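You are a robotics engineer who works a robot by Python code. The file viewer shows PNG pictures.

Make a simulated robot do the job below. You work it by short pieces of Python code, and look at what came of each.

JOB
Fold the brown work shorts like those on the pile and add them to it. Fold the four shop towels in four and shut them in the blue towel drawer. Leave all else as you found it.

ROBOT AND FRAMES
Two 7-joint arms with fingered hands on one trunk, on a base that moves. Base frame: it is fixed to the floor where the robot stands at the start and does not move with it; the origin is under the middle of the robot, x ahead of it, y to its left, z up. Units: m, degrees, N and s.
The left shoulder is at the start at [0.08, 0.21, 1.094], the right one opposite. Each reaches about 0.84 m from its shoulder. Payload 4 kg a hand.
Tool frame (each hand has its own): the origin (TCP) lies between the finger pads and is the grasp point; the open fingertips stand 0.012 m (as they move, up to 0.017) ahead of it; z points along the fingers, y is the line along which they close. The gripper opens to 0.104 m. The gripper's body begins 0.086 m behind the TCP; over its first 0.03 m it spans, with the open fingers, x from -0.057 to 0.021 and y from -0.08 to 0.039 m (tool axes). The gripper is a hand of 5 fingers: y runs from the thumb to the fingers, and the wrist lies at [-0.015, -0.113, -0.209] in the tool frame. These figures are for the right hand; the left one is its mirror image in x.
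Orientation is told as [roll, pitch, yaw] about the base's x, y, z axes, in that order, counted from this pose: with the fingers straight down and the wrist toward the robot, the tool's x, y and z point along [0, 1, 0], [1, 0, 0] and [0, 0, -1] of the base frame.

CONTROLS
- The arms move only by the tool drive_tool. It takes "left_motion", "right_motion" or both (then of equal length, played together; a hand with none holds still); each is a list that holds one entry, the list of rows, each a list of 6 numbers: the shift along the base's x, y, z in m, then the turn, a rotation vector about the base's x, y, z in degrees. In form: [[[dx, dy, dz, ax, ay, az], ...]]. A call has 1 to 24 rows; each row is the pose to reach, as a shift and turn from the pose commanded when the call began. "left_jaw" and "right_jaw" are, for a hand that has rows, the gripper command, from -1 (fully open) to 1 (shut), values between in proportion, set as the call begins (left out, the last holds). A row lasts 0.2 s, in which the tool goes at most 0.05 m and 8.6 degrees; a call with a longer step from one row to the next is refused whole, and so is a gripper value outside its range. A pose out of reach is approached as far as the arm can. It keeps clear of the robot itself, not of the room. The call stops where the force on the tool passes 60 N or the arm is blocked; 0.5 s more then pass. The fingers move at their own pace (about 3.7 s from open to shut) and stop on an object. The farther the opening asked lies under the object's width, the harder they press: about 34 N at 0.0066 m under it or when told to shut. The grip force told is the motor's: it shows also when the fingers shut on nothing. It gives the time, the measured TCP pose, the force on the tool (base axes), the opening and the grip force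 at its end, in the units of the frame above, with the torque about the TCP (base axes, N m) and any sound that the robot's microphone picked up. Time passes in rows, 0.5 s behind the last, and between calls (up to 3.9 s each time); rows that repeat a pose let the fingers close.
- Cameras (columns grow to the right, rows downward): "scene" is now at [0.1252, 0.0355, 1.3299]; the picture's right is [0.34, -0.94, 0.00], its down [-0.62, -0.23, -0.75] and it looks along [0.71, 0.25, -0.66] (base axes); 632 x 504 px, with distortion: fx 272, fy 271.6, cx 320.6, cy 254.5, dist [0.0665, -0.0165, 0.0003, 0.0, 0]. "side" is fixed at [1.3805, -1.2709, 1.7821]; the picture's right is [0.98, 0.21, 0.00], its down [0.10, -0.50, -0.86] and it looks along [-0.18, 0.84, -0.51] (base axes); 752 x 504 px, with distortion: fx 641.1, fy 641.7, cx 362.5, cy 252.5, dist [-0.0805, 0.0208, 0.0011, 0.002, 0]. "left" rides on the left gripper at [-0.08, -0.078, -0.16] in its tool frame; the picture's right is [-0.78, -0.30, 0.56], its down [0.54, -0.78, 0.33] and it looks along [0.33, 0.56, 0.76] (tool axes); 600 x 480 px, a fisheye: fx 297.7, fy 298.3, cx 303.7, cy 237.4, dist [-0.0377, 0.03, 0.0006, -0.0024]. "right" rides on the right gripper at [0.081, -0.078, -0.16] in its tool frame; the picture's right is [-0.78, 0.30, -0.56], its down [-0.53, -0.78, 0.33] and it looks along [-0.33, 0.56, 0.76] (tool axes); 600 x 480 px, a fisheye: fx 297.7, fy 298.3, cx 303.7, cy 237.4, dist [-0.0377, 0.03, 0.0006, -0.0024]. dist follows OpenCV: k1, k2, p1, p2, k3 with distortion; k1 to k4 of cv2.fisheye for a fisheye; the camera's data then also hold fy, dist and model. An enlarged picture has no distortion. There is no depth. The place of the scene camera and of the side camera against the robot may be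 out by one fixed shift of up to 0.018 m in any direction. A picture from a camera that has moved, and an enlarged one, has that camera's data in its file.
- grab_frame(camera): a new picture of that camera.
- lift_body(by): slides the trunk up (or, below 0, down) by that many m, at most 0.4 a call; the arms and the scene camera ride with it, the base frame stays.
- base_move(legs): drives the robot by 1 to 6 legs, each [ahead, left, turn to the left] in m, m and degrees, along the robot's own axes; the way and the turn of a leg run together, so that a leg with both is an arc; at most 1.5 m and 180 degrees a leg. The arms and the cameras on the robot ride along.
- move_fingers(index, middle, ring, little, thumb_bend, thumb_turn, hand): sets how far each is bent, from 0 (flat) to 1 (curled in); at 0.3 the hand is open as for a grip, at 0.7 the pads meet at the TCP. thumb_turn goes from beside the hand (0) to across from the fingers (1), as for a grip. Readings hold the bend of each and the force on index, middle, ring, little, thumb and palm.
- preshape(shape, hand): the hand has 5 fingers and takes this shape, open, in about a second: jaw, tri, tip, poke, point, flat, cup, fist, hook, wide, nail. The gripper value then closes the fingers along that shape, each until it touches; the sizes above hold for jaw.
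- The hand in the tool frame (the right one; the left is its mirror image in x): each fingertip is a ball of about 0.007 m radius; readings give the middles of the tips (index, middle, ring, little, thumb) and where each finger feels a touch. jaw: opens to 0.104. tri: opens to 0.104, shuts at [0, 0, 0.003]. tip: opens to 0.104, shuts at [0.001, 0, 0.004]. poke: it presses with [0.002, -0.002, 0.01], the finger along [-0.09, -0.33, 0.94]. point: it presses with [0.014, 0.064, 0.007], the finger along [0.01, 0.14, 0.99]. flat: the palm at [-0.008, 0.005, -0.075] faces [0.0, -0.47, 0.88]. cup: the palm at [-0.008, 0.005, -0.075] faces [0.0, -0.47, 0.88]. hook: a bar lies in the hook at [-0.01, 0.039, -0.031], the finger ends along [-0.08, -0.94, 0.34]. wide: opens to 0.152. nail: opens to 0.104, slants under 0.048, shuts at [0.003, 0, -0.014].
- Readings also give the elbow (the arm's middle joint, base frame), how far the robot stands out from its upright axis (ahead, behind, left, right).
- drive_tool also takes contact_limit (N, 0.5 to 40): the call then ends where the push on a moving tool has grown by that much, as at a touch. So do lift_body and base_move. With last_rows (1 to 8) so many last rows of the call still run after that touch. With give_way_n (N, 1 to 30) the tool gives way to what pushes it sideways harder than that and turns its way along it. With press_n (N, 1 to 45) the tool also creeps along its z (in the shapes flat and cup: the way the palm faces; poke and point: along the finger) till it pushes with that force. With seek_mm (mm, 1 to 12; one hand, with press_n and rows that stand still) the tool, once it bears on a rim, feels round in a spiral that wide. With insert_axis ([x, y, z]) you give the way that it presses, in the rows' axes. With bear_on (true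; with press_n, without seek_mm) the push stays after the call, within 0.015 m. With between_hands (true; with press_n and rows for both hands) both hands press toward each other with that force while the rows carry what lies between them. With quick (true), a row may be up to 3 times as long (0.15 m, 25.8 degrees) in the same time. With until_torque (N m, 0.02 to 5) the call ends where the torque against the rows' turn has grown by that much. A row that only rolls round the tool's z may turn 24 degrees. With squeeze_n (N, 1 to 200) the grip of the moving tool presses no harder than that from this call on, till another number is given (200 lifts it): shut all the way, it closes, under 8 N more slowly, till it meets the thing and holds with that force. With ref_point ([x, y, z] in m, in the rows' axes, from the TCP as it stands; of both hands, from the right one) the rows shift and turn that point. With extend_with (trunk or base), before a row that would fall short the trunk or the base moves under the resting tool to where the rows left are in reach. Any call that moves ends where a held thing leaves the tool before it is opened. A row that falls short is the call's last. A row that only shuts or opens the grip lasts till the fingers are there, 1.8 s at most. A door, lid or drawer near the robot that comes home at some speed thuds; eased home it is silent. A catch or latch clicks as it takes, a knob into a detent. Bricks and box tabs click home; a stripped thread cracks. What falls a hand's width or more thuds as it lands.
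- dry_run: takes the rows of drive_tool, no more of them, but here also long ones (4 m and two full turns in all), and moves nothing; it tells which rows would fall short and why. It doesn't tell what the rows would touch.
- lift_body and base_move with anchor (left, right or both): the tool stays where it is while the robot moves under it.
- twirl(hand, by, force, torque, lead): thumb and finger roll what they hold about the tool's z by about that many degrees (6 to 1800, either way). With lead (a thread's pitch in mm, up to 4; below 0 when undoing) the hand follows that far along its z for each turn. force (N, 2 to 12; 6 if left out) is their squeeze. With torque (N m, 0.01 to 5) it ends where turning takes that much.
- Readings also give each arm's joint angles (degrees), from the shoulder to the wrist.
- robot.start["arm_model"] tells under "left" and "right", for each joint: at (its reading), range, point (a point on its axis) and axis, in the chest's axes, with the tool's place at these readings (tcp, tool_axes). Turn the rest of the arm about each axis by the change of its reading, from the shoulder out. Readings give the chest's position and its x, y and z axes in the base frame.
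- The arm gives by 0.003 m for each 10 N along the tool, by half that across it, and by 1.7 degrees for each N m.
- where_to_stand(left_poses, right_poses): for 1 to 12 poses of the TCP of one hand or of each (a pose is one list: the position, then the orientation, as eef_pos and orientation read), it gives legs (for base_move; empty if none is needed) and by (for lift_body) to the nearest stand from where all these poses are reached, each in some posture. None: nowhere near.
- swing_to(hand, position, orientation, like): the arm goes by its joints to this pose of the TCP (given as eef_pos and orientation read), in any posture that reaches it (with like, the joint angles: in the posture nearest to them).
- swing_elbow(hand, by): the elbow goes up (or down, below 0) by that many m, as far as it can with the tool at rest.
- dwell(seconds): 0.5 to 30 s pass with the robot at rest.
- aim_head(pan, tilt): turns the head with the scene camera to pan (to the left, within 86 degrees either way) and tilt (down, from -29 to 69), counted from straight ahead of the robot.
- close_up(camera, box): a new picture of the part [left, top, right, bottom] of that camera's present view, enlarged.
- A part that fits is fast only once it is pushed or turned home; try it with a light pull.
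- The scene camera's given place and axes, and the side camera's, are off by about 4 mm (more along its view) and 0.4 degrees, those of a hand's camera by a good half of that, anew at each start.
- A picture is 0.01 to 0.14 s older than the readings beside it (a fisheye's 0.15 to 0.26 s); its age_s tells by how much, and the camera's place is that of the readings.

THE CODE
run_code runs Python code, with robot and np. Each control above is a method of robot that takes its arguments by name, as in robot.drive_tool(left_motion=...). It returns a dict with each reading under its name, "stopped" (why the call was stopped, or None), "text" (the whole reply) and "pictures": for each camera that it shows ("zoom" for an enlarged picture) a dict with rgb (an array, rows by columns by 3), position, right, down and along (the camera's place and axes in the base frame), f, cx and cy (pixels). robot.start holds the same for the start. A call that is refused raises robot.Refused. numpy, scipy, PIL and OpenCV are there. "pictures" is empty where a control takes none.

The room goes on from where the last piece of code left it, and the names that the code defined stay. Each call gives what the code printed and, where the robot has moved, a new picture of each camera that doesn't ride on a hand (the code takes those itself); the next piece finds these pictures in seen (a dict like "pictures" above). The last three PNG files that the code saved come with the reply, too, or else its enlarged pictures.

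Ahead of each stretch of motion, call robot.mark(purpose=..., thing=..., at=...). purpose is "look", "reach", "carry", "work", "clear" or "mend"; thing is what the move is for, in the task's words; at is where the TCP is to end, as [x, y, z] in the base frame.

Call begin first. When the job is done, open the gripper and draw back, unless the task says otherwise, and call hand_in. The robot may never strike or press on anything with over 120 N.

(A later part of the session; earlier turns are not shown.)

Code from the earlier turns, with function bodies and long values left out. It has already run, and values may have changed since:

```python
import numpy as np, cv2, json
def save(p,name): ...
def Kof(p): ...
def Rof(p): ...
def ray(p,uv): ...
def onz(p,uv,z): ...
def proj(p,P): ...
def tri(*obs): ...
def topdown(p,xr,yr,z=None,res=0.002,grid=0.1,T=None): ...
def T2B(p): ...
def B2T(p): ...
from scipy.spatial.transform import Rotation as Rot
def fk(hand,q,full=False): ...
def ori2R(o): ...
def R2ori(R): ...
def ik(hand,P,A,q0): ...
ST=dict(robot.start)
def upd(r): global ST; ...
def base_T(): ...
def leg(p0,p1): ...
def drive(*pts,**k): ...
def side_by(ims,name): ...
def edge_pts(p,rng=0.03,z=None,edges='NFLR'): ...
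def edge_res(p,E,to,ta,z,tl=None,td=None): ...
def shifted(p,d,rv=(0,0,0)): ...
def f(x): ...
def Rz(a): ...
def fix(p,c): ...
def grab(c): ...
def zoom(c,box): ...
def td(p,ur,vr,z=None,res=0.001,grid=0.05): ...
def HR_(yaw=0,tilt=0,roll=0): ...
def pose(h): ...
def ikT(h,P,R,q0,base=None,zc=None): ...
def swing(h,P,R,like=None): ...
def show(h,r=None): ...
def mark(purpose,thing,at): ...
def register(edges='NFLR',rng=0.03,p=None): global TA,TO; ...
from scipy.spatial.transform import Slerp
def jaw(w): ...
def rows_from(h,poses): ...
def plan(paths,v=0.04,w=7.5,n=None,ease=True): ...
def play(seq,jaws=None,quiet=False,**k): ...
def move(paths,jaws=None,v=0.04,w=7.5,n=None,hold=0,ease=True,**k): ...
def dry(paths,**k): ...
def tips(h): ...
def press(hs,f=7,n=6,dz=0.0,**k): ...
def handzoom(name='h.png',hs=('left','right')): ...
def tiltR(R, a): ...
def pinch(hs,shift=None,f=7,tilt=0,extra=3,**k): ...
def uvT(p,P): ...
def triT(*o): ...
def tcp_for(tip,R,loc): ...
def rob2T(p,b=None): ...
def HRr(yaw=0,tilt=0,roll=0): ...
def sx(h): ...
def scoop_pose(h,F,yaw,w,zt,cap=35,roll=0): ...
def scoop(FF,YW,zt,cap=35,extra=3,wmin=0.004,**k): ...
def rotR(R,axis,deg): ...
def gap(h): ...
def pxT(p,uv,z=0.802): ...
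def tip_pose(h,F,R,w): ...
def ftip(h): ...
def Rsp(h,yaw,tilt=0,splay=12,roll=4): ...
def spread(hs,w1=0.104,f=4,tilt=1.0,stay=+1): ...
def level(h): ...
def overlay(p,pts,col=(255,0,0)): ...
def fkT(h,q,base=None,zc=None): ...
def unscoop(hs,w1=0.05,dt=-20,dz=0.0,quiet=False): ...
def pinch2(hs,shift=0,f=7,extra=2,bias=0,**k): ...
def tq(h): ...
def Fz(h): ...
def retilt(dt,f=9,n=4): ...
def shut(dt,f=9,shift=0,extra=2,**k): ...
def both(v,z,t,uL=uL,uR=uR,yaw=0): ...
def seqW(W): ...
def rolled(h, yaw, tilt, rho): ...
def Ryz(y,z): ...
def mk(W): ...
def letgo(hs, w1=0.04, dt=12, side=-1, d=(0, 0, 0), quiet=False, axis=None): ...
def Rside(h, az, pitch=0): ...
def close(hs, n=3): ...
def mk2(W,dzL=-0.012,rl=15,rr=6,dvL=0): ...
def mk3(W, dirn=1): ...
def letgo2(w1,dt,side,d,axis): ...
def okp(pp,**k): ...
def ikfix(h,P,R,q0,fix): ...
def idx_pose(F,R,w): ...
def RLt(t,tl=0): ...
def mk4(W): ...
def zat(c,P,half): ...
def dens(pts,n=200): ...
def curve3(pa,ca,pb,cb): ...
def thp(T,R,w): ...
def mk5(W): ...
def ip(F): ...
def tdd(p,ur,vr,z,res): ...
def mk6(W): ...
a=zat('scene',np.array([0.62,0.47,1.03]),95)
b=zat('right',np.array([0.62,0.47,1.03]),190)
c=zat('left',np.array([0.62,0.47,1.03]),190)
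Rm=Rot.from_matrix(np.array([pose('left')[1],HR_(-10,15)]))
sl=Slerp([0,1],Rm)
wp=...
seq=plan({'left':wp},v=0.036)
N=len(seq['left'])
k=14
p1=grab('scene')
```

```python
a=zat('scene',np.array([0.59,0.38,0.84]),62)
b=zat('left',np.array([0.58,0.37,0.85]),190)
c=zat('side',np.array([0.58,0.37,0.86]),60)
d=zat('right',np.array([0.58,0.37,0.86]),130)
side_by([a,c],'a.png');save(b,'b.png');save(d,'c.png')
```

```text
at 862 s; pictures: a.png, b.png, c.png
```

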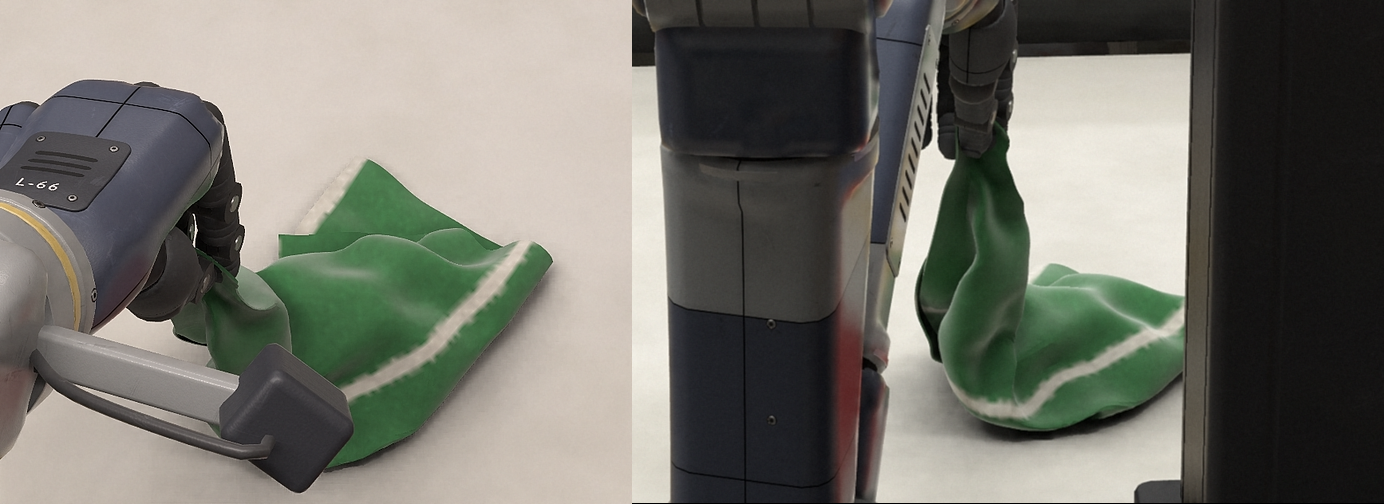

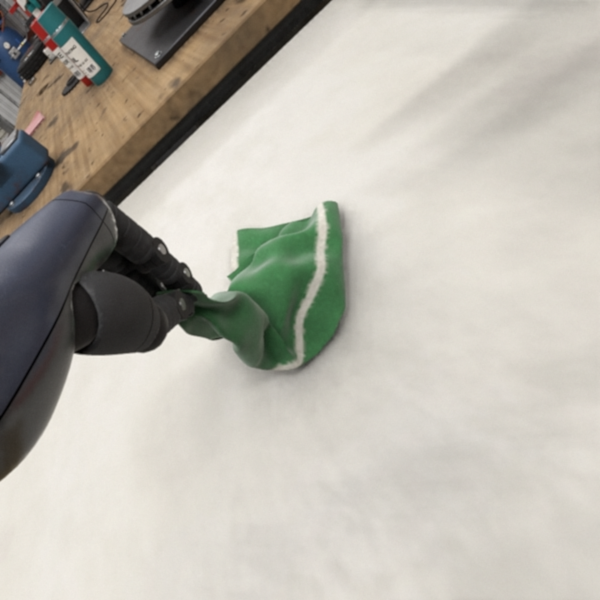

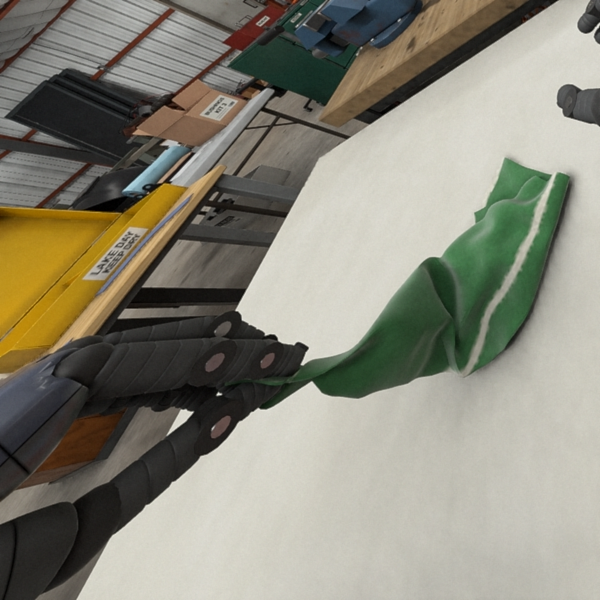

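```python
r=move({'left':wp[4:]},v=0.036)
a=zat('scene',np.array([0.58,0.53,0.84]),72)
b=zat('left',np.array([0.6,0.55,0.85]),190)
d=zat('right',np.array([0.6,0.55,0.86]),130)
save(a,'a.png');save(b,'b.png');save(d,'c.png')
```

```text
left t 866.3 P [0.6601 0.6306 0.9497] F [-1.   0.9  0.4] w 0.0 gf 34.2 ff [0.0, 0.0, 0.1, 0.1, 0.1, 0.1] q [-14, 57, -6, 50, -3, -58, 10] stop None
at 866 s; pictures: scene, side, a.png, b.png, c.png
```

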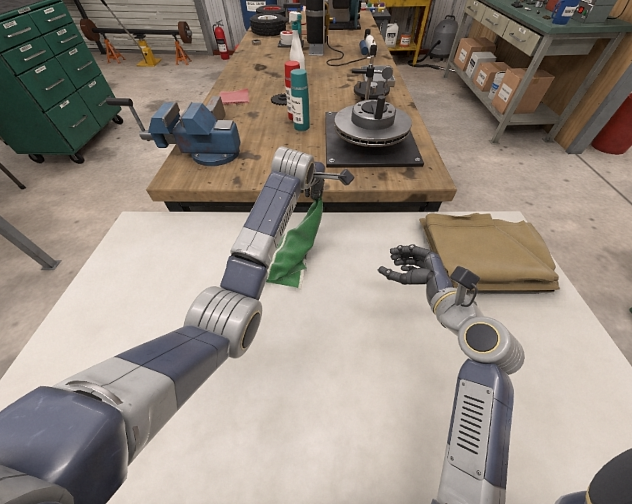

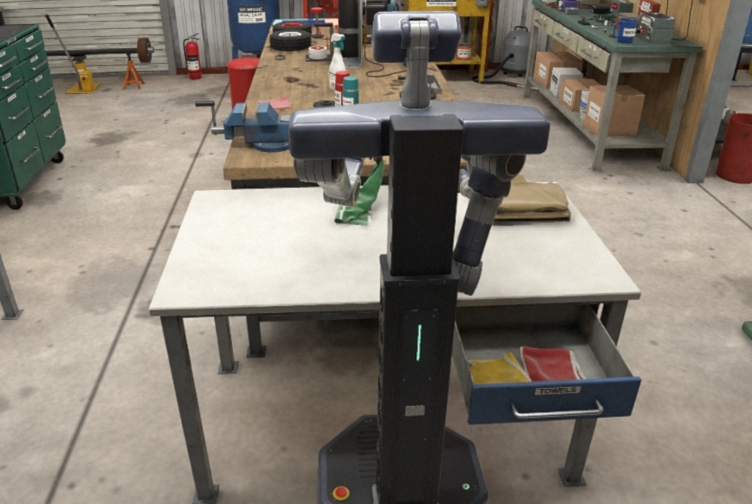

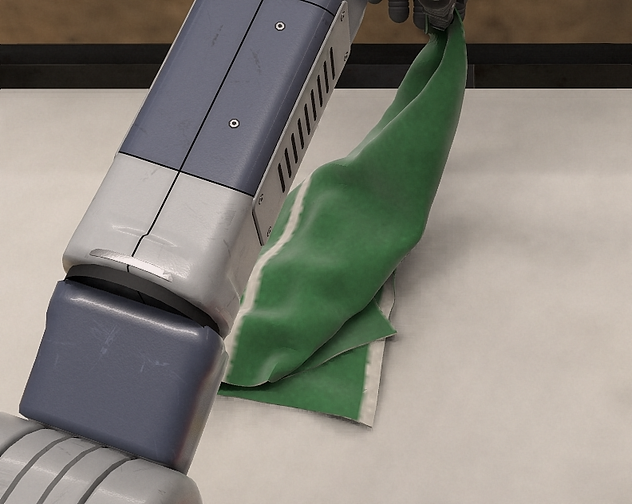

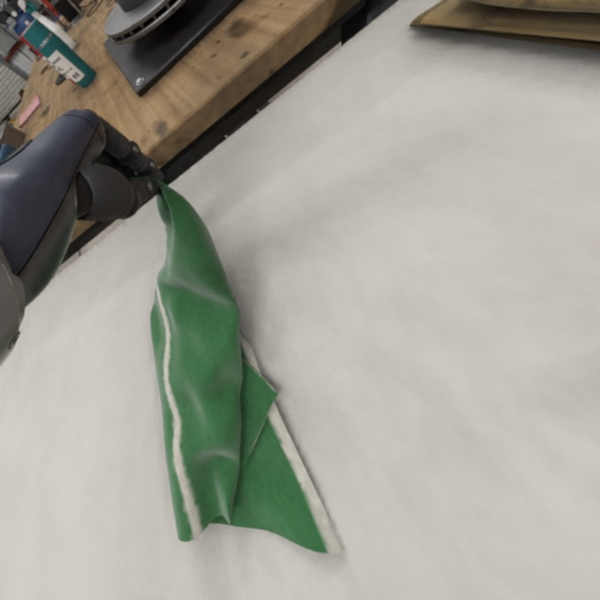

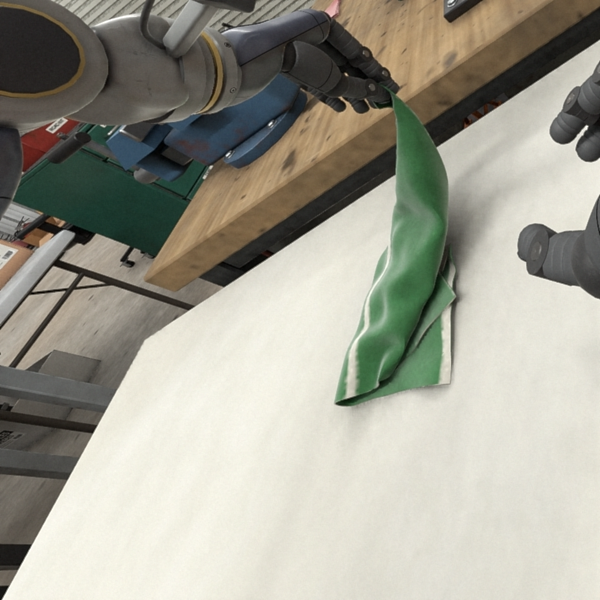

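```python
print('tip',pxT(a,(372,427),0.802),'N',triT((a,(397,333)),(b,(277,397)),(d,(456,297))))
for tl in (30,45,60):
    pp={'left':[((0.655,0.60,1.03),HR_(-10,tl*0.6)),((0.64,0.54,1.11),HR_(-10,tl*0.85)),((0.63,0.48,1.165),HR_(-10,tl))]}
    print(tl,okp(pp))
```

```text
tip [0.6189 0.4218 0.802 ] N (array([0.6315, 0.4854, 0.8123]), array([0.0013, 0.0026, 0.002 ]))
30 (True, 'every row is in reach')
45 (True, 'every row is in reach')
60 (True, 'every row is in reach')
at 866 s; pictures: scene, side
```

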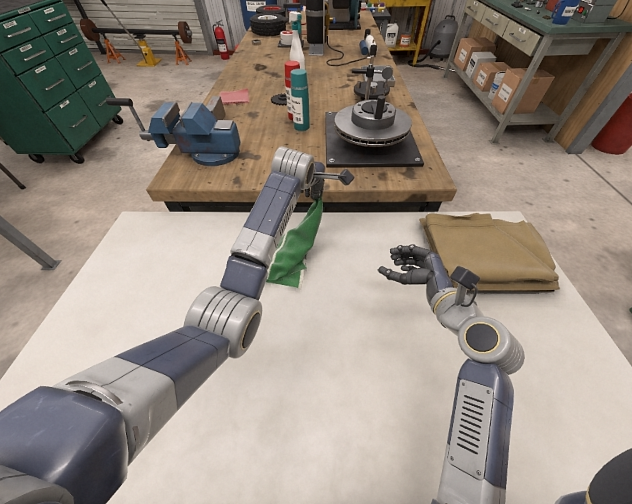

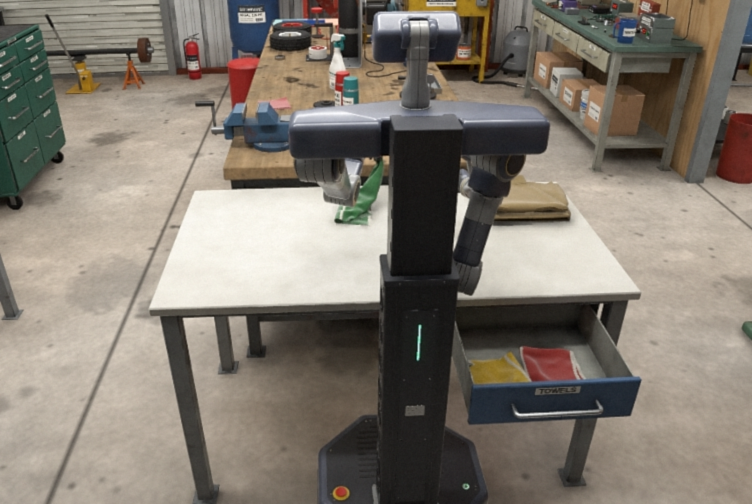

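```python
mark('work','green shop towel',(0.61,0.48,1.168))
pp={'left':[((0.65,0.605,1.025),HR_(-10,25)),((0.63,0.55,1.105),HR_(-10,38)),((0.61,0.48,1.168),HR_(-10,45))]}
r=move(pp,v=0.036)
a=zat('scene',np.array([0.61,0.47,0.96]),90)
b=zat('left',np.array([0.61,0.47,0.93]),150)
d=zat('right',np.array([0.61,0.47,0.95]),150)
save(a,'a.png');save(b,'b.png');save(d,'c.png')
```

```text
left t 868.9 P [0.6099 0.4802 1.1681] F [-0.7  1.9 -1.9] w 0.0 gf 34.1 ff [0.0, 0.0, 0.1, 0.1, 0.1, 0.0] q [-12, 38, -8, 114, -8, -71, 8] stop None
at 871 s; pictures: scene, side, a.png, b.png, c.png
```

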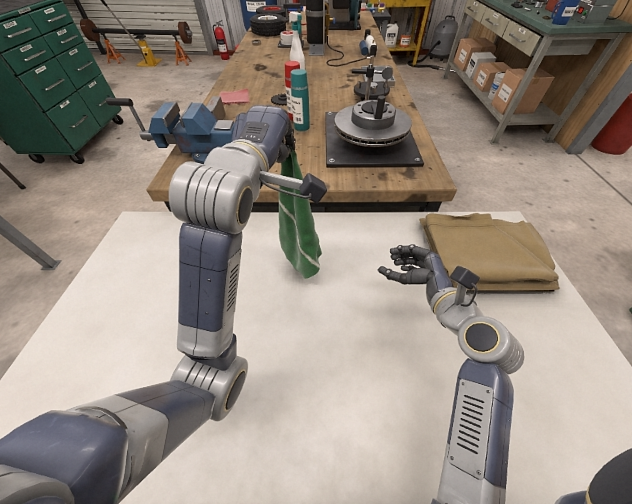

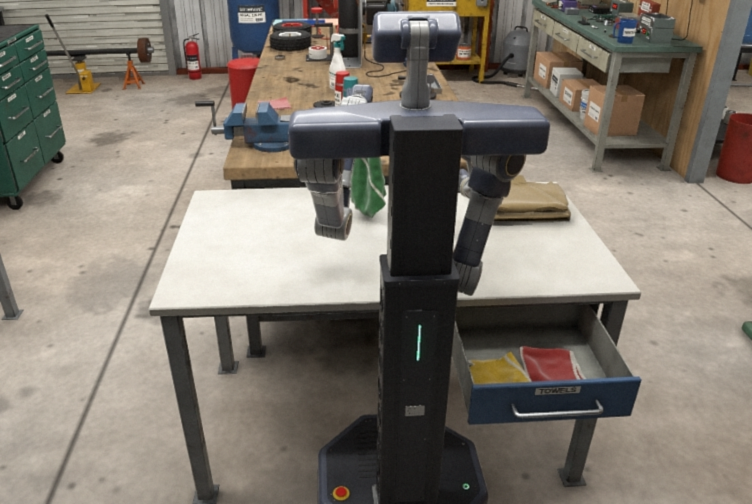

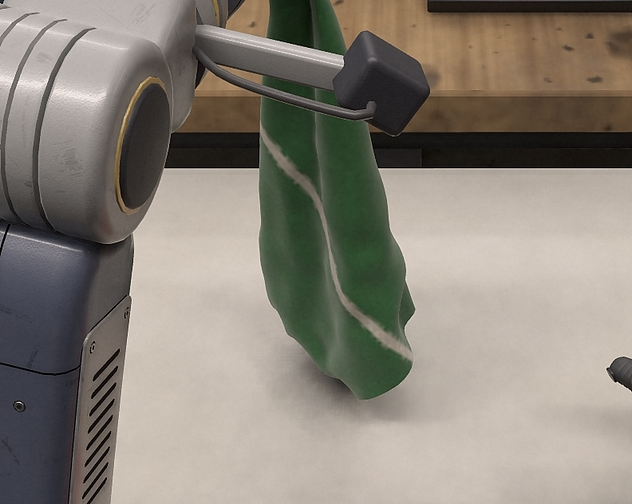

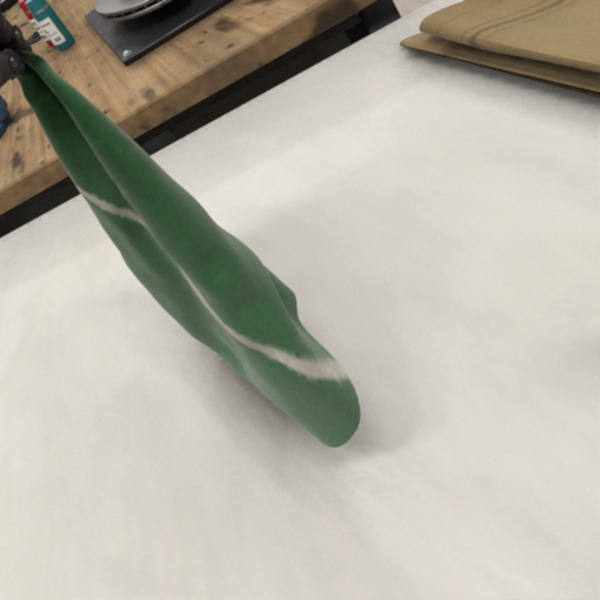

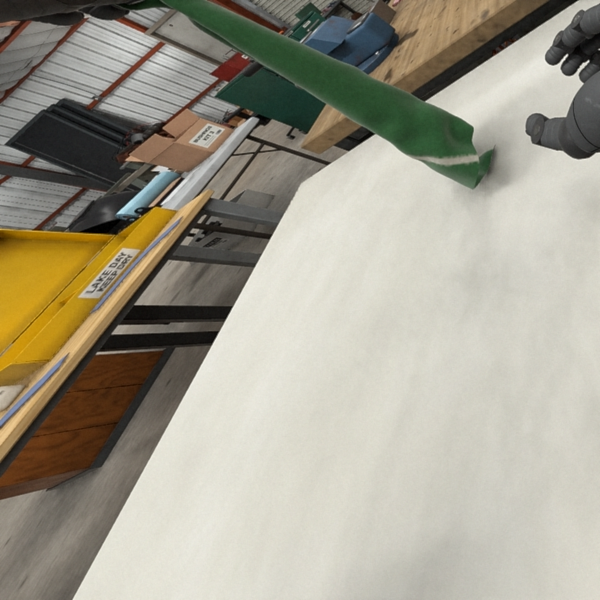

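```python
a=zat('scene',np.array([0.625,0.47,0.90]),50)
b=zat('left',np.array([0.625,0.47,0.89]),70)
d=zat('right',np.array([0.625,0.47,0.89]),70)
c=zat('side',np.array([0.61,0.47,0.93]),62)
side_by([a,c],'a.png');save(b,'b.png');save(d,'c.png')
```

```text
at 871 s; pictures: a.png, b.png, c.png
```

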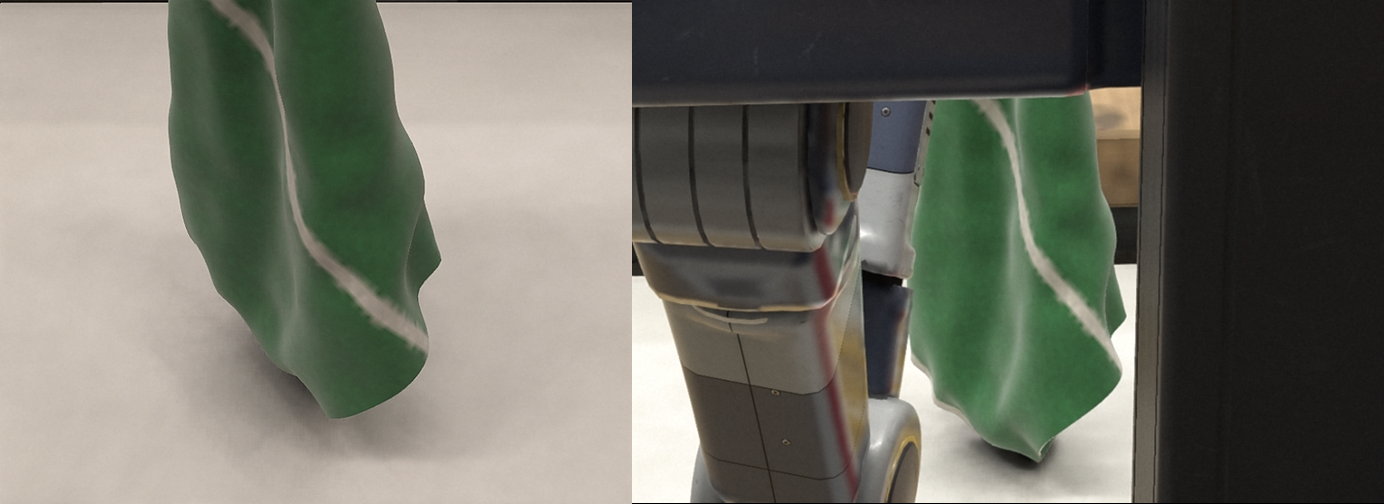

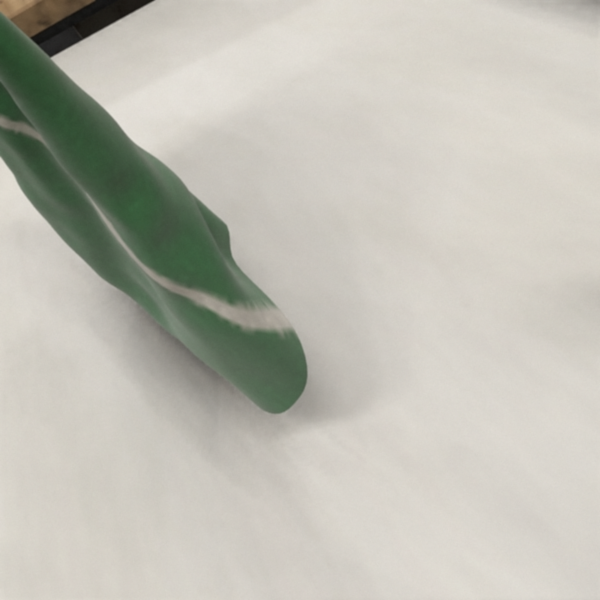

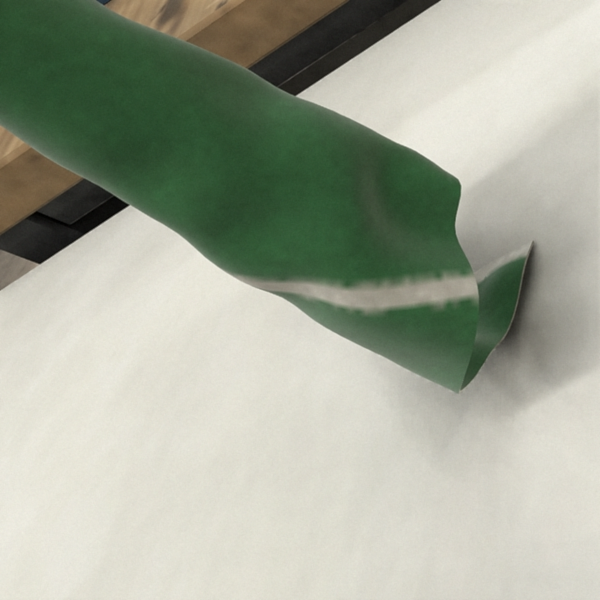

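```python
print(triT((a,(440,262)),(b,(228,228)),(d,(460,183))), triT((a,(428,352)),(b,(292,325)),(d,(478,285))))
print([ (j['range']) for j in robot.start['arm_model']['left']['joints']] if 'joints' in robot.start['arm_model']['left'] else robot.start['arm_model']['left'].keys())
for P in [(0.66,0.30,1.21),(0.70,0.25,1.21),(0.72,0.33,1.21)]:
  for yaw in (-110,-130,-150):
    for tl in (30,50):
        P0=pose('left')[0];P=np.array(P)
        pp={'left':[((P0+P)/2+[0,0,0.01],HR_((yaw-10)/2,(45+tl)/2)),(P,HR_(yaw,tl))]}
        o=okp(pp);print(P,yaw,tl,o[0],o[1][:110] if not o[0] else '')
```

```text
(array([0.6737, 0.4732, 0.8898]), array([0.0016, 0.0032, 0.0016])) (array([0.669 , 0.4399, 0.8736]), array([0.001 , 0.0029, 0.0019]))
dict_keys(['at', 'range', 'point', 'axis', 'slides', 'tcp', 'tool_axes'])
[0.66 0.3  1.21] -110 30 True 
[0.66 0.3  1.21] -110 50 True 
[0.66 0.3  1.21] -130 30 True 
[0.66 0.3  1.21] -130 50 True 
[0.66 0.3  1.21] -150 30 True 
[0.66 0.3  1.21] -150 50 False left hand would fall short: row 20 (row 20: joint 5, 6 at its end (1 is at the shoulder); short by 0.003 m and
[0.7  0.25 1.21] -110 30 True 
[0.7  0.25 1.21] -110 50 True 
[0.7  0.25 1.21] -130 30 True 
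[0.7  0.25 1.21] -130 50 True 
[0.7  0.25 1.21] -150 30 True 
[0.7  0.25 1.21] -150 50 True 
[0.72 0.33 1.21] -110 30 True 
[0.72 0.33 1.21] -110 50 True 
[0.72 0.33 1.21] -130 30 True 
[0.72 0.33 1.21] -130 50 True 
[0.72 0.33 1.21] -150 30 False left hand would fall short: row 20 (row 20: joint 5, 6 at its end (1 is at the shoulder); short by 0.006 m and
[0.72 0.33 1.21] -150 50 False left hand would fall short: row 19, 20 (row 19: joint 5, 6 at its end (1 is at the shoulder); short by 0.006 m
at 871 s; pictures: scene, side
```

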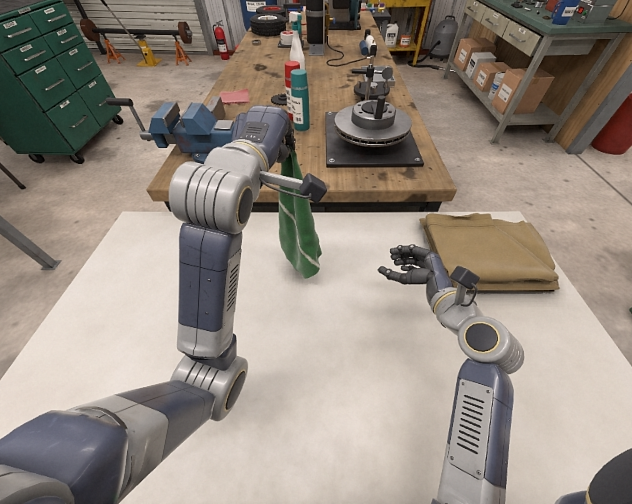

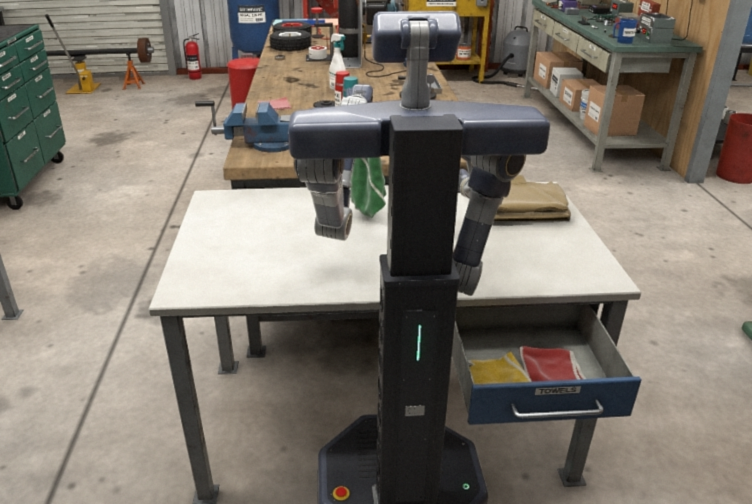

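```python
mark('work','green shop towel',(0.655,0.30,1.215))
pp={'left':[((0.62,0.44,1.21),HR_(-40,40)),((0.64,0.36,1.215),HR_(-100,33)),((0.655,0.30,1.215),HR_(-148,28))]}
print(okp(pp))
r=move(pp,v=0.036,w=7.5)
a=zat('scene',np.array([0.655,0.30,1.0]),110)
b=zat('left',np.array([0.655,0.30,0.98]),130)
d=zat('right',np.array([0.655,0.30,0.98]),190)
save(a,'a.png');save(b,'b.png');save(d,'c.png')
```

```text
(True, 'every row is in reach')
left t 875.3 P [0.655  0.2998 1.2158] F [-0.7  0.7 -0.5] w 0.0 gf 34.1 ff [0.1, 0.0, 0.0, 0.0, 0.0, 0.0] q [15, 100, -76, 52, 159, -115, -82] stop None
at 878 s; pictures: scene, side, a.png, b.png, c.png
```

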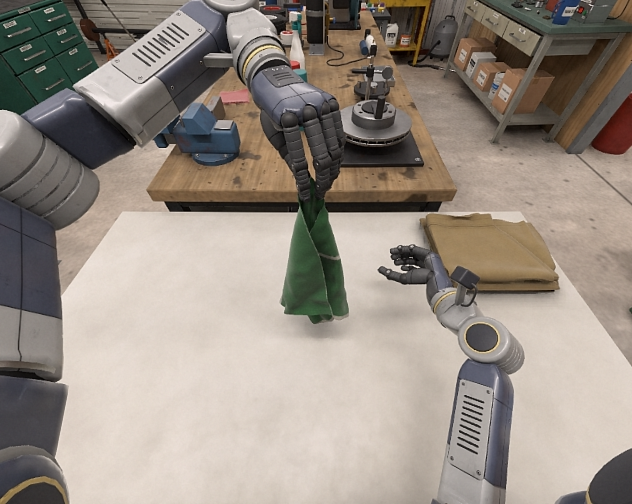

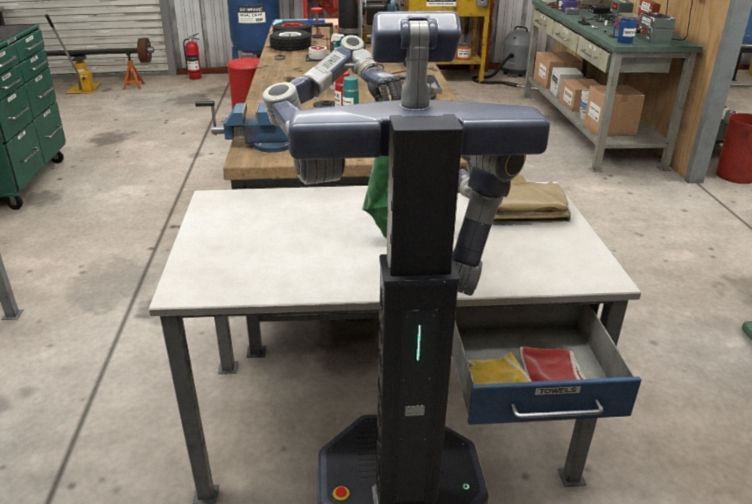

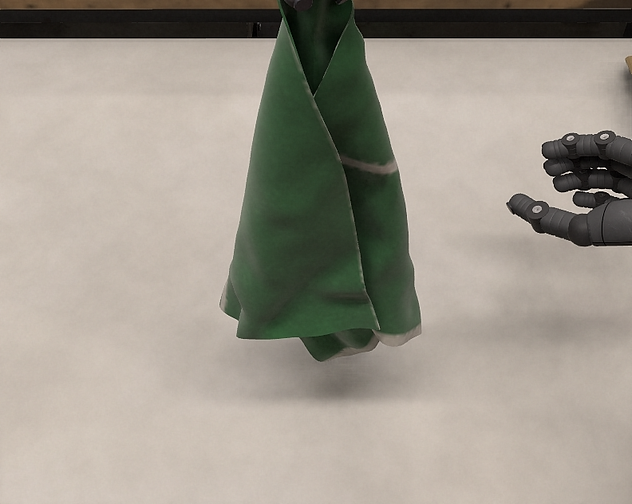

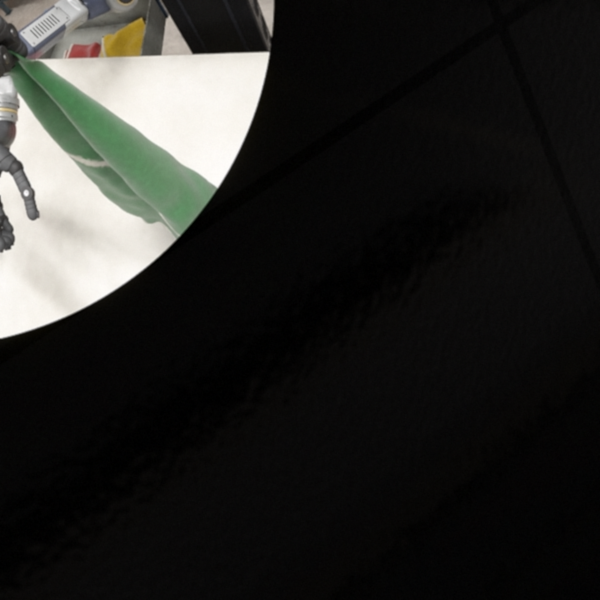

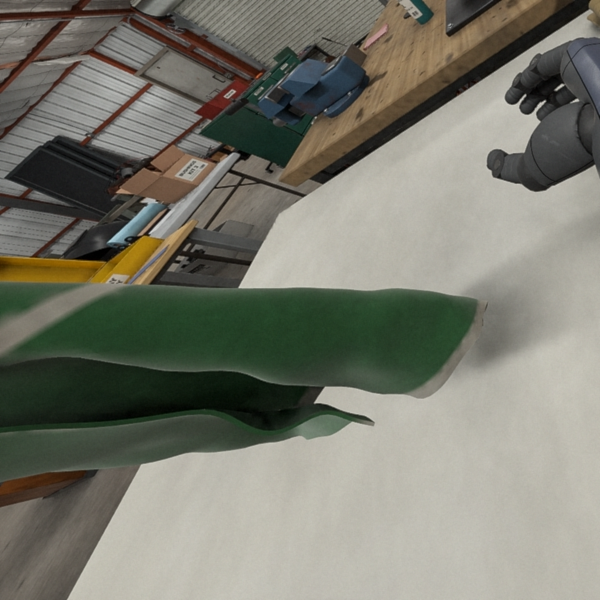

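```python
N_,e=triT((a,(378,331)),(d,(375,424)));print(N_,e)
a2=zat('scene',N_+[-0.01,0,0.02],48)
d2=zat('right',N_+[-0.01,0,0.02],95)
save(a2,'a.png');save(d2,'b.png')
print(tips('right'))
```

```text
[0.6967 0.2678 0.9545] [0.0021 0.0021]
[[0.8286 0.4105 0.9697]
 [0.8355 0.4061 0.9535]
 [0.8435 0.4006 0.9401]
 [0.857  0.394  0.9312]
 [0.7996 0.3624 0.9642]]
at 878 s; pictures: a.png, b.png
```

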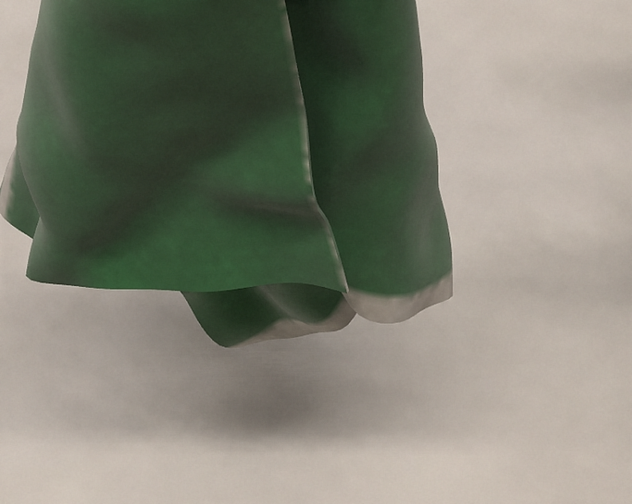

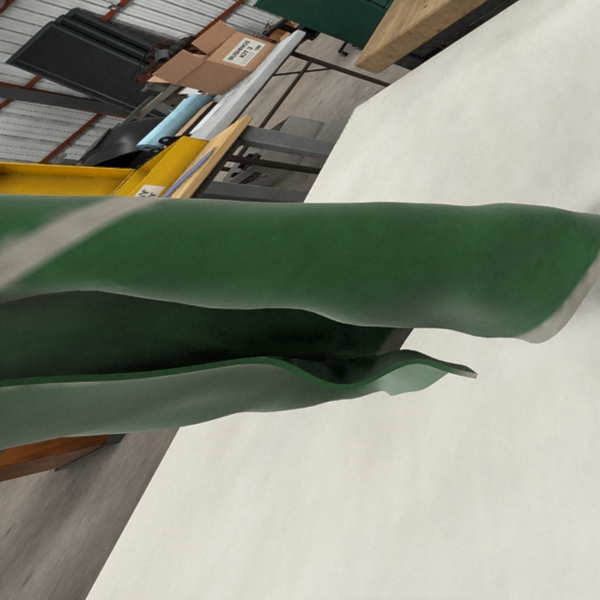

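```python
print(triT((a2,(347,293)),(d2,(476,375))))
curve3(a2,[(335,245),(315,203),(305,130),(293,40)],d2,[(476,375),(440,362),(415,353),(385,362),(360,380),(335,382),(300,370),(265,360),(200,368),(100,378),(0,383)])
curve3(a2,[(300,285),(230,288),(130,289),(30,281)],d2,[(476,377),(447,374),(425,388),(392,394),(385,388)])
print('hem');curve3(a2,[(355,315),(385,323),(420,312),(452,296)],d2,[(520,338),(545,342),(570,322),(600,280),(640,220)])
print(d2['position'] if 'position' in d2 else d2.keys())
```

```text
(array([0.696 , 0.2666, 0.9535]), array([0.0002, 0.0002]))
(335, 245) [434. 360.] [0.6921 0.273  0.971 ] 0.0
(315, 203) [356. 380.] [0.686  0.2727 0.9951] 0.0001
(305, 130) [273. 362.] [0.683  0.28   1.0211] 0.0
(293, 40) [ 81. 379.] [0.6795 0.2826 1.0593] 0.0
(300, 285) [452. 375.] [0.6822 0.2692 0.9539] 0.0
(230, 288) [421. 389.] [0.6617 0.2691 0.9521] 0.0
(130, 289) [392. 394.] [0.6319 0.2721 0.9455] 0.0
(30, 281) [385. 388.] [0.6005 0.2791 0.9313] 0.0027
hem
(355, 315) [530. 340.] [0.6992 0.2724 0.9283] 0.0
(385, 323) [545. 342.] [0.7083 0.2699 0.9279] 0.0
(420, 312) [549. 339.] [0.7183 0.2694 0.9365] 0.0
(452, 296) [542. 342.] [0.7269 0.2682 0.9493] 0.0
[1.2951 0.4208 1.1005]
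at 878 s; pictures: none, as the robot has not moved
```

```python
print(triT((a,(420,333)),(d,(485,305))),triT((a,(380,341)),(d,(425,398))))
def fip(F,R,w): return np.array(F)-R@[0,(w/2+0.0075),0.003],R
for az in (155,165,175):
  for pt in (10,20,30):
    R=Rside('right',az,pt)
    pp={'right':[((0.815,0.32,0.975),Rside('right',(145+az)/2,(22+pt)/2)),fip((0.775,0.272,0.978),R,0.036),fip((0.725,0.274,0.975),R,0.036),fip((0.675,0.281,0.972),R,0.036)]}
    o=okp(pp);print(az,pt,o[0],o[1][:140] if not o[0] else '', ikT('right',*pp['right'][-1],ST['right_joint angles']))
print(robot.start['arm_model']['right']['range'])
```

```text
(array([0.7298, 0.305 , 0.8903]), array([0.0029, 0.0029])) (array([0.6999, 0.2739, 0.9244]), array([0.0039, 0.0039]))
155 10 True  (array([ 34., -51., -30., 124.,  69., -35., -15.]), np.float64(0.0), np.float64(0.0), array([ 0.76, -0.23,  1.04]))
155 20 True  (array([ 30., -49., -35., 130.,  38., -31.,   9.]), np.float64(0.0), np.float64(0.0), array([ 0.78, -0.23,  1.03]))
155 30 True  (array([ 38., -53., -46., 134.,  13., -39.,  17.]), np.float64(0.0), np.float64(0.0), array([ 0.74, -0.22,  1.04]))
165 10 True  (array([ 40., -44., -28., 124.,  66., -54.,  -8.]), np.float64(0.0), np.float64(0.0), array([ 0.75, -0.19,  1.01]))
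165 20 True  (array([ 35., -42., -31., 130.,  47., -50.,   5.]), np.float64(0.0), np.float64(0.0), array([ 0.77, -0.2 ,  1.  ]))
165 30 True  (array([ 37., -40., -40., 134.,  25., -54.,  16.]), np.float64(0.0), np.float64(0.0), array([ 0.77, -0.19,  0.99]))
175 10 True  (array([ 46., -34., -29., 121.,  66., -69.,  -3.]), np.float64(0.0), np.float64(0.0), array([ 0.76, -0.15,  0.97]))
175 20 True  (array([ 42., -32., -31., 127.,  52., -67.,   4.]), np.float64(0.0), np.float64(0.0), array([ 0.78, -0.16,  0.97]))
175 30 True  (array([ 41., -29., -38., 132.,  36., -68.,  13.]), np.float64(0.0), np.float64(0.0), array([ 0.79, -0.15,  0.96]))
[[-107.0, 107.0], [-66.0, 124.0], [-147.0, 147.0], [2.0, 147.0], [-164.0, 164.0], [-115.0, 115.0], [-172.0, 172.0]]
at 878 s; pictures: scene, side
```

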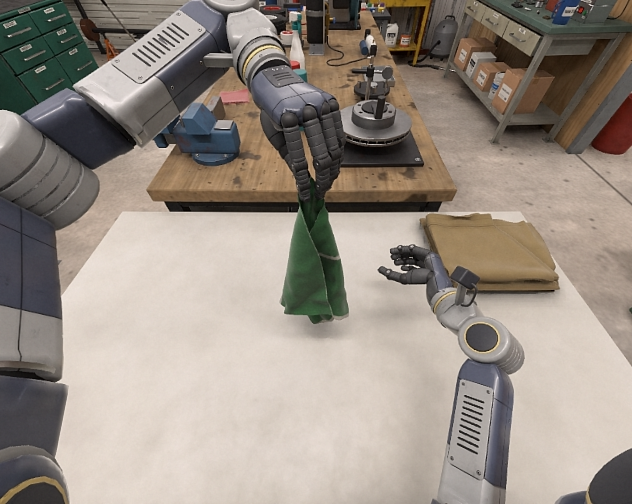

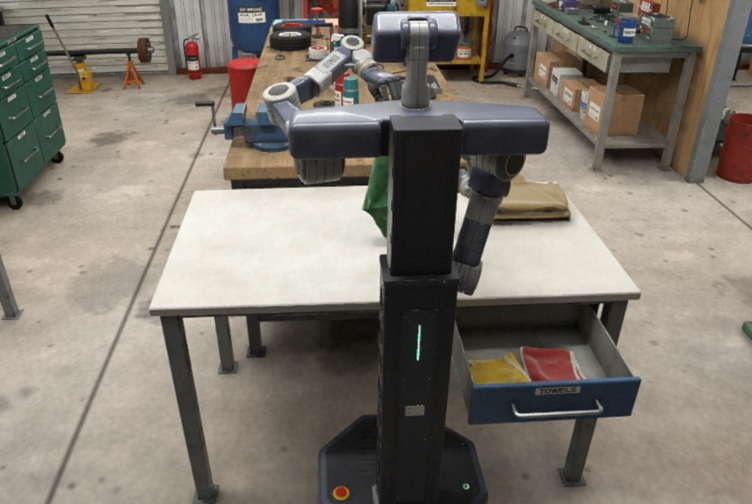

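```python
mark('reach','green shop towel',(0.677,0.265,0.972))
R=Rside('right',165,14)
pp={'right':[((0.81,0.32,0.975),Rside('right',155,18)),fip((0.765,0.285,0.976),R,0.04),fip((0.713,0.283,0.973),R,0.04)]}
r=move(pp,v=0.03)
print(tips('right'),ST['right_elbow'] if 'right_elbow' in ST else '')
a2=zat('scene',np.array([0.70,0.27,0.975]),48)
d2=zat('right',np.array([0.70,0.27,0.975]),95)
side_by([a2,d2],'a.png')
```

```text
right t 882.1 P [0.71   0.2563 0.9732] F [-1.6 -3.9 -1.7] w 0.0398 gf 0.1 ff [0.0, 0.0, 0.1, 0.0, 0.0, 0.0] q [19, -37, -12, 127, 67, -48, 3] stop None
[[0.7116 0.2839 0.9783]
 [0.7171 0.2827 0.961 ]
 [0.7244 0.2806 0.9463]
 [0.738  0.2793 0.9353]
 [0.6995 0.229  0.9724]] [1.391, -0.03, 0.984]
at 883 s; pictures: scene, side, a.png
```

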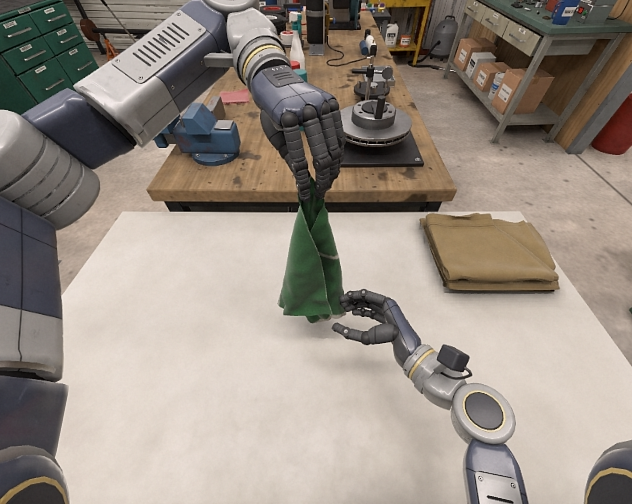

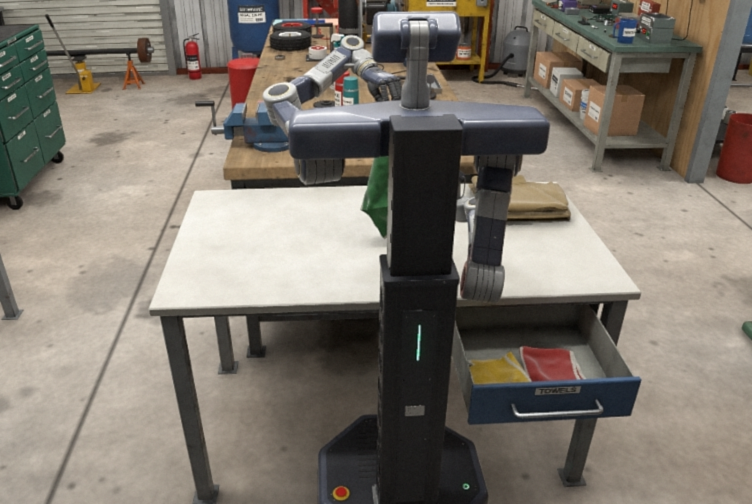

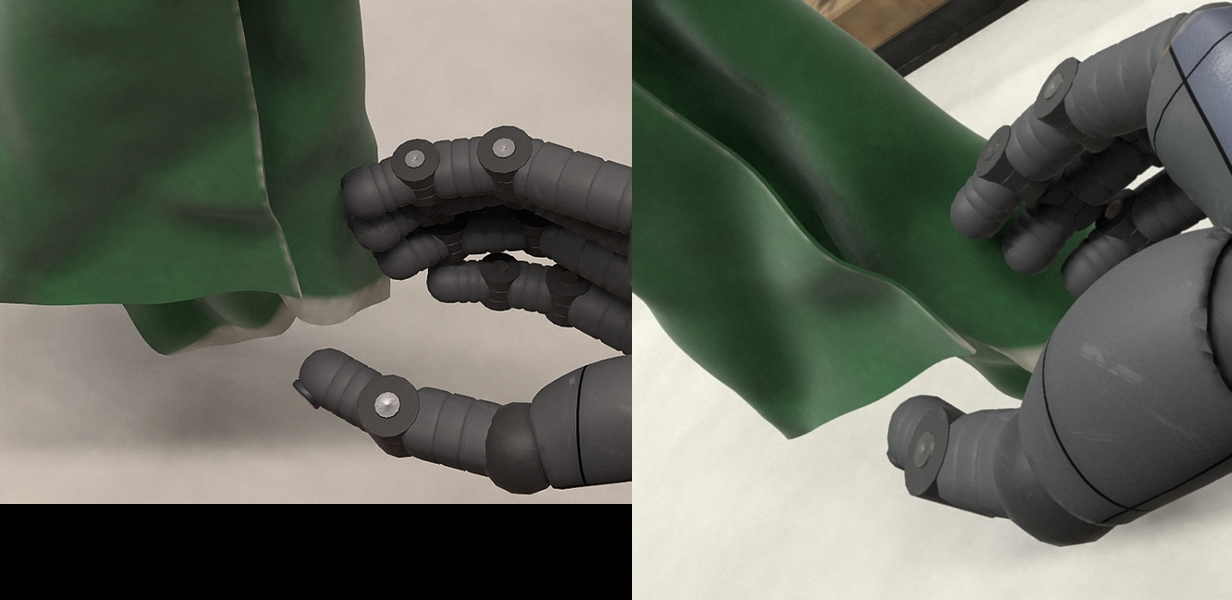

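```python
print('N',triT((a2,(300,297)),(d2,(975-632,350))))
curve3(a2,[(285,245),(268,210),(258,140),(245,50)],d2,[(975-632,350),(920-632,305),(880-632,278),(835-632,255),(795-632,218),(745-632,162),(690-632,120),(640-632,85)])
curve3(a2,[(250,292),(190,295),(100,303)],d2,[(975-632,351),(940-632,360),(890-632,392),(840-632,420),(790-632,438)])
print('index',triT((a2,(366,195)),(d2,(977-632,212))),tips('right')[0])
```

```text
N (array([0.6949, 0.266 , 0.9558]), array([0.0011, 0.0011]))
(285, 245) [257. 284.] [0.6903 0.2687 0.9837] 0.0
(268, 210) [196. 249.] [0.6853 0.2704 1.0002] 0.0
(258, 140) [123. 173.] [0.6824 0.278  1.0234] 0.0001
(245, 50) [ 8. 85.] [0.6779 0.2836 1.0545] 0.0017
(250, 292) [332. 354.] [0.6809 0.2744 0.945 ] 0.0
(190, 295) [284. 375.] [0.663  0.2735 0.9447] 0.0
(100, 303) [230. 408.] [0.636  0.2736 0.9394] 0.0
index (array([0.7132, 0.2852, 0.9806]), array([0.0013, 0.0013])) [0.7116 0.2839 0.9783]
at 883 s; pictures: none, as the robot has not moved
```

```python
R=Rside('right',168,12)
r=move({'right':[fip((0.69,0.2845,0.975),R,0.04),fip((0.672,0.2855,0.975),R,0.04)]},v=0.018)
a2=zat('scene',np.array([0.68,0.27,0.975]),48)
d2=zat('right',np.array([0.68,0.27,0.975]),95)
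side_by([a2,d2],'a.png');print(tips('right'))
```

```text
right t 884.7 P [0.669  0.2577 0.9753] F [ 0.9 -1.9 -1.5] w 0.0398 gf 0.1 ff [0.1, 0.0, 0.0, 0.0, 0.0, 0.0] q [18, -34, -19, 125, 63, -44, 6] stop None
[[0.6691 0.2852 0.9804]
 [0.6741 0.2844 0.963 ]
 [0.681  0.2829 0.948 ]
 [0.6942 0.2824 0.9365]
 [0.6601 0.2298 0.9747]]
at 886 s; pictures: scene, side, a.png
```

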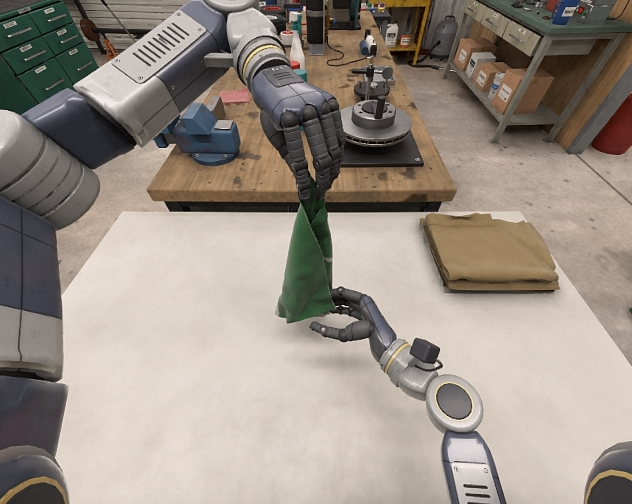

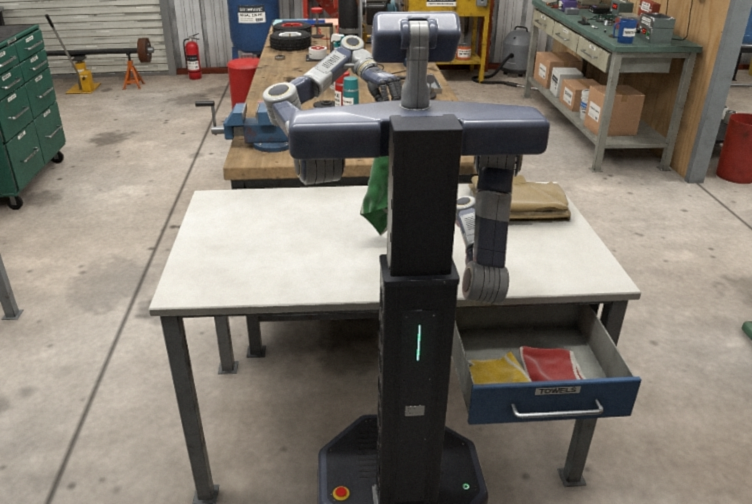

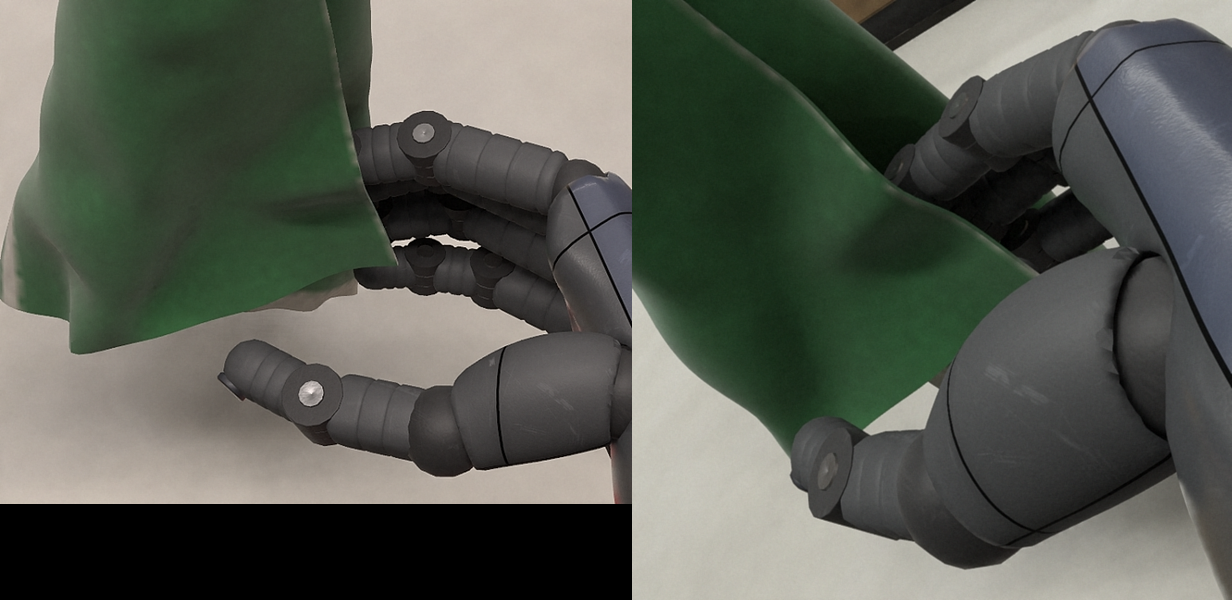

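```python
print([pxT(a2,(397,265),z) for z in (0.955,0.96,0.965)])
curve3(a2,[(375,215),(358,175),(348,110),(335,50)],d2,[(1035-632,275),(985-632,235),(930-632,205),(885-632,175),(840-632,130),(780-632,75),(715-632,28),(680-632,0)])
```

```text
[array([0.703, 0.278, 0.955]), array([0.7027, 0.2753, 0.96  ]), array([0.7024, 0.2726, 0.965 ])]
(375, 215) [310. 211.] [0.6954 0.275  0.9894] 0.0
(358, 175) [241. 163.] [0.6903 0.2776 1.0065] 0.0
(348, 110) [151.  78.] [0.6872 0.2822 1.0316] 0.0
(335, 50) [48.  0.] [0.6832 0.2841 1.0559] 0.0004
at 886 s; pictures: none, as the robot has not moved
```

```python
P,R=pose('right');Q=np.array([0.680,0.273,0.976])
seq={'right':[(P+(Q-P)*s,R) for s in (0.15,0.33,0.52,0.7,0.86,1,1,1)]}
r=play(seq,{'right':0.0})
close(['right'],n=1)
a2=zat('scene',np.array([0.68,0.27,0.975]),48)
d2=zat('right',np.array([0.68,0.27,0.975]),95)
side_by([a2,d2],'a.png')
```

```text
right t 887.8 P [0.6796 0.2728 0.9762] F [ 0.1 -2.2 -0.5] w 0.0 gf 6.0 ff [0.1, 0.0, 0.0, 0.0, 0.1, 0.1] q [19, -30, -18, 124, 63, -46, 8] stop None
right t 888.8 P [0.6796 0.2728 0.9761] F [ 0.6 -1.5 -0.4] w 0.0 gf 34.3 ff [0.0, 0.0, 0.0, 0.0, 0.0, 0.0] q [19, -30, -18, 124, 63, -46, 8] stop None
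right (0.006, 0.0041)
at 891 s; pictures: scene, side, a.png
```

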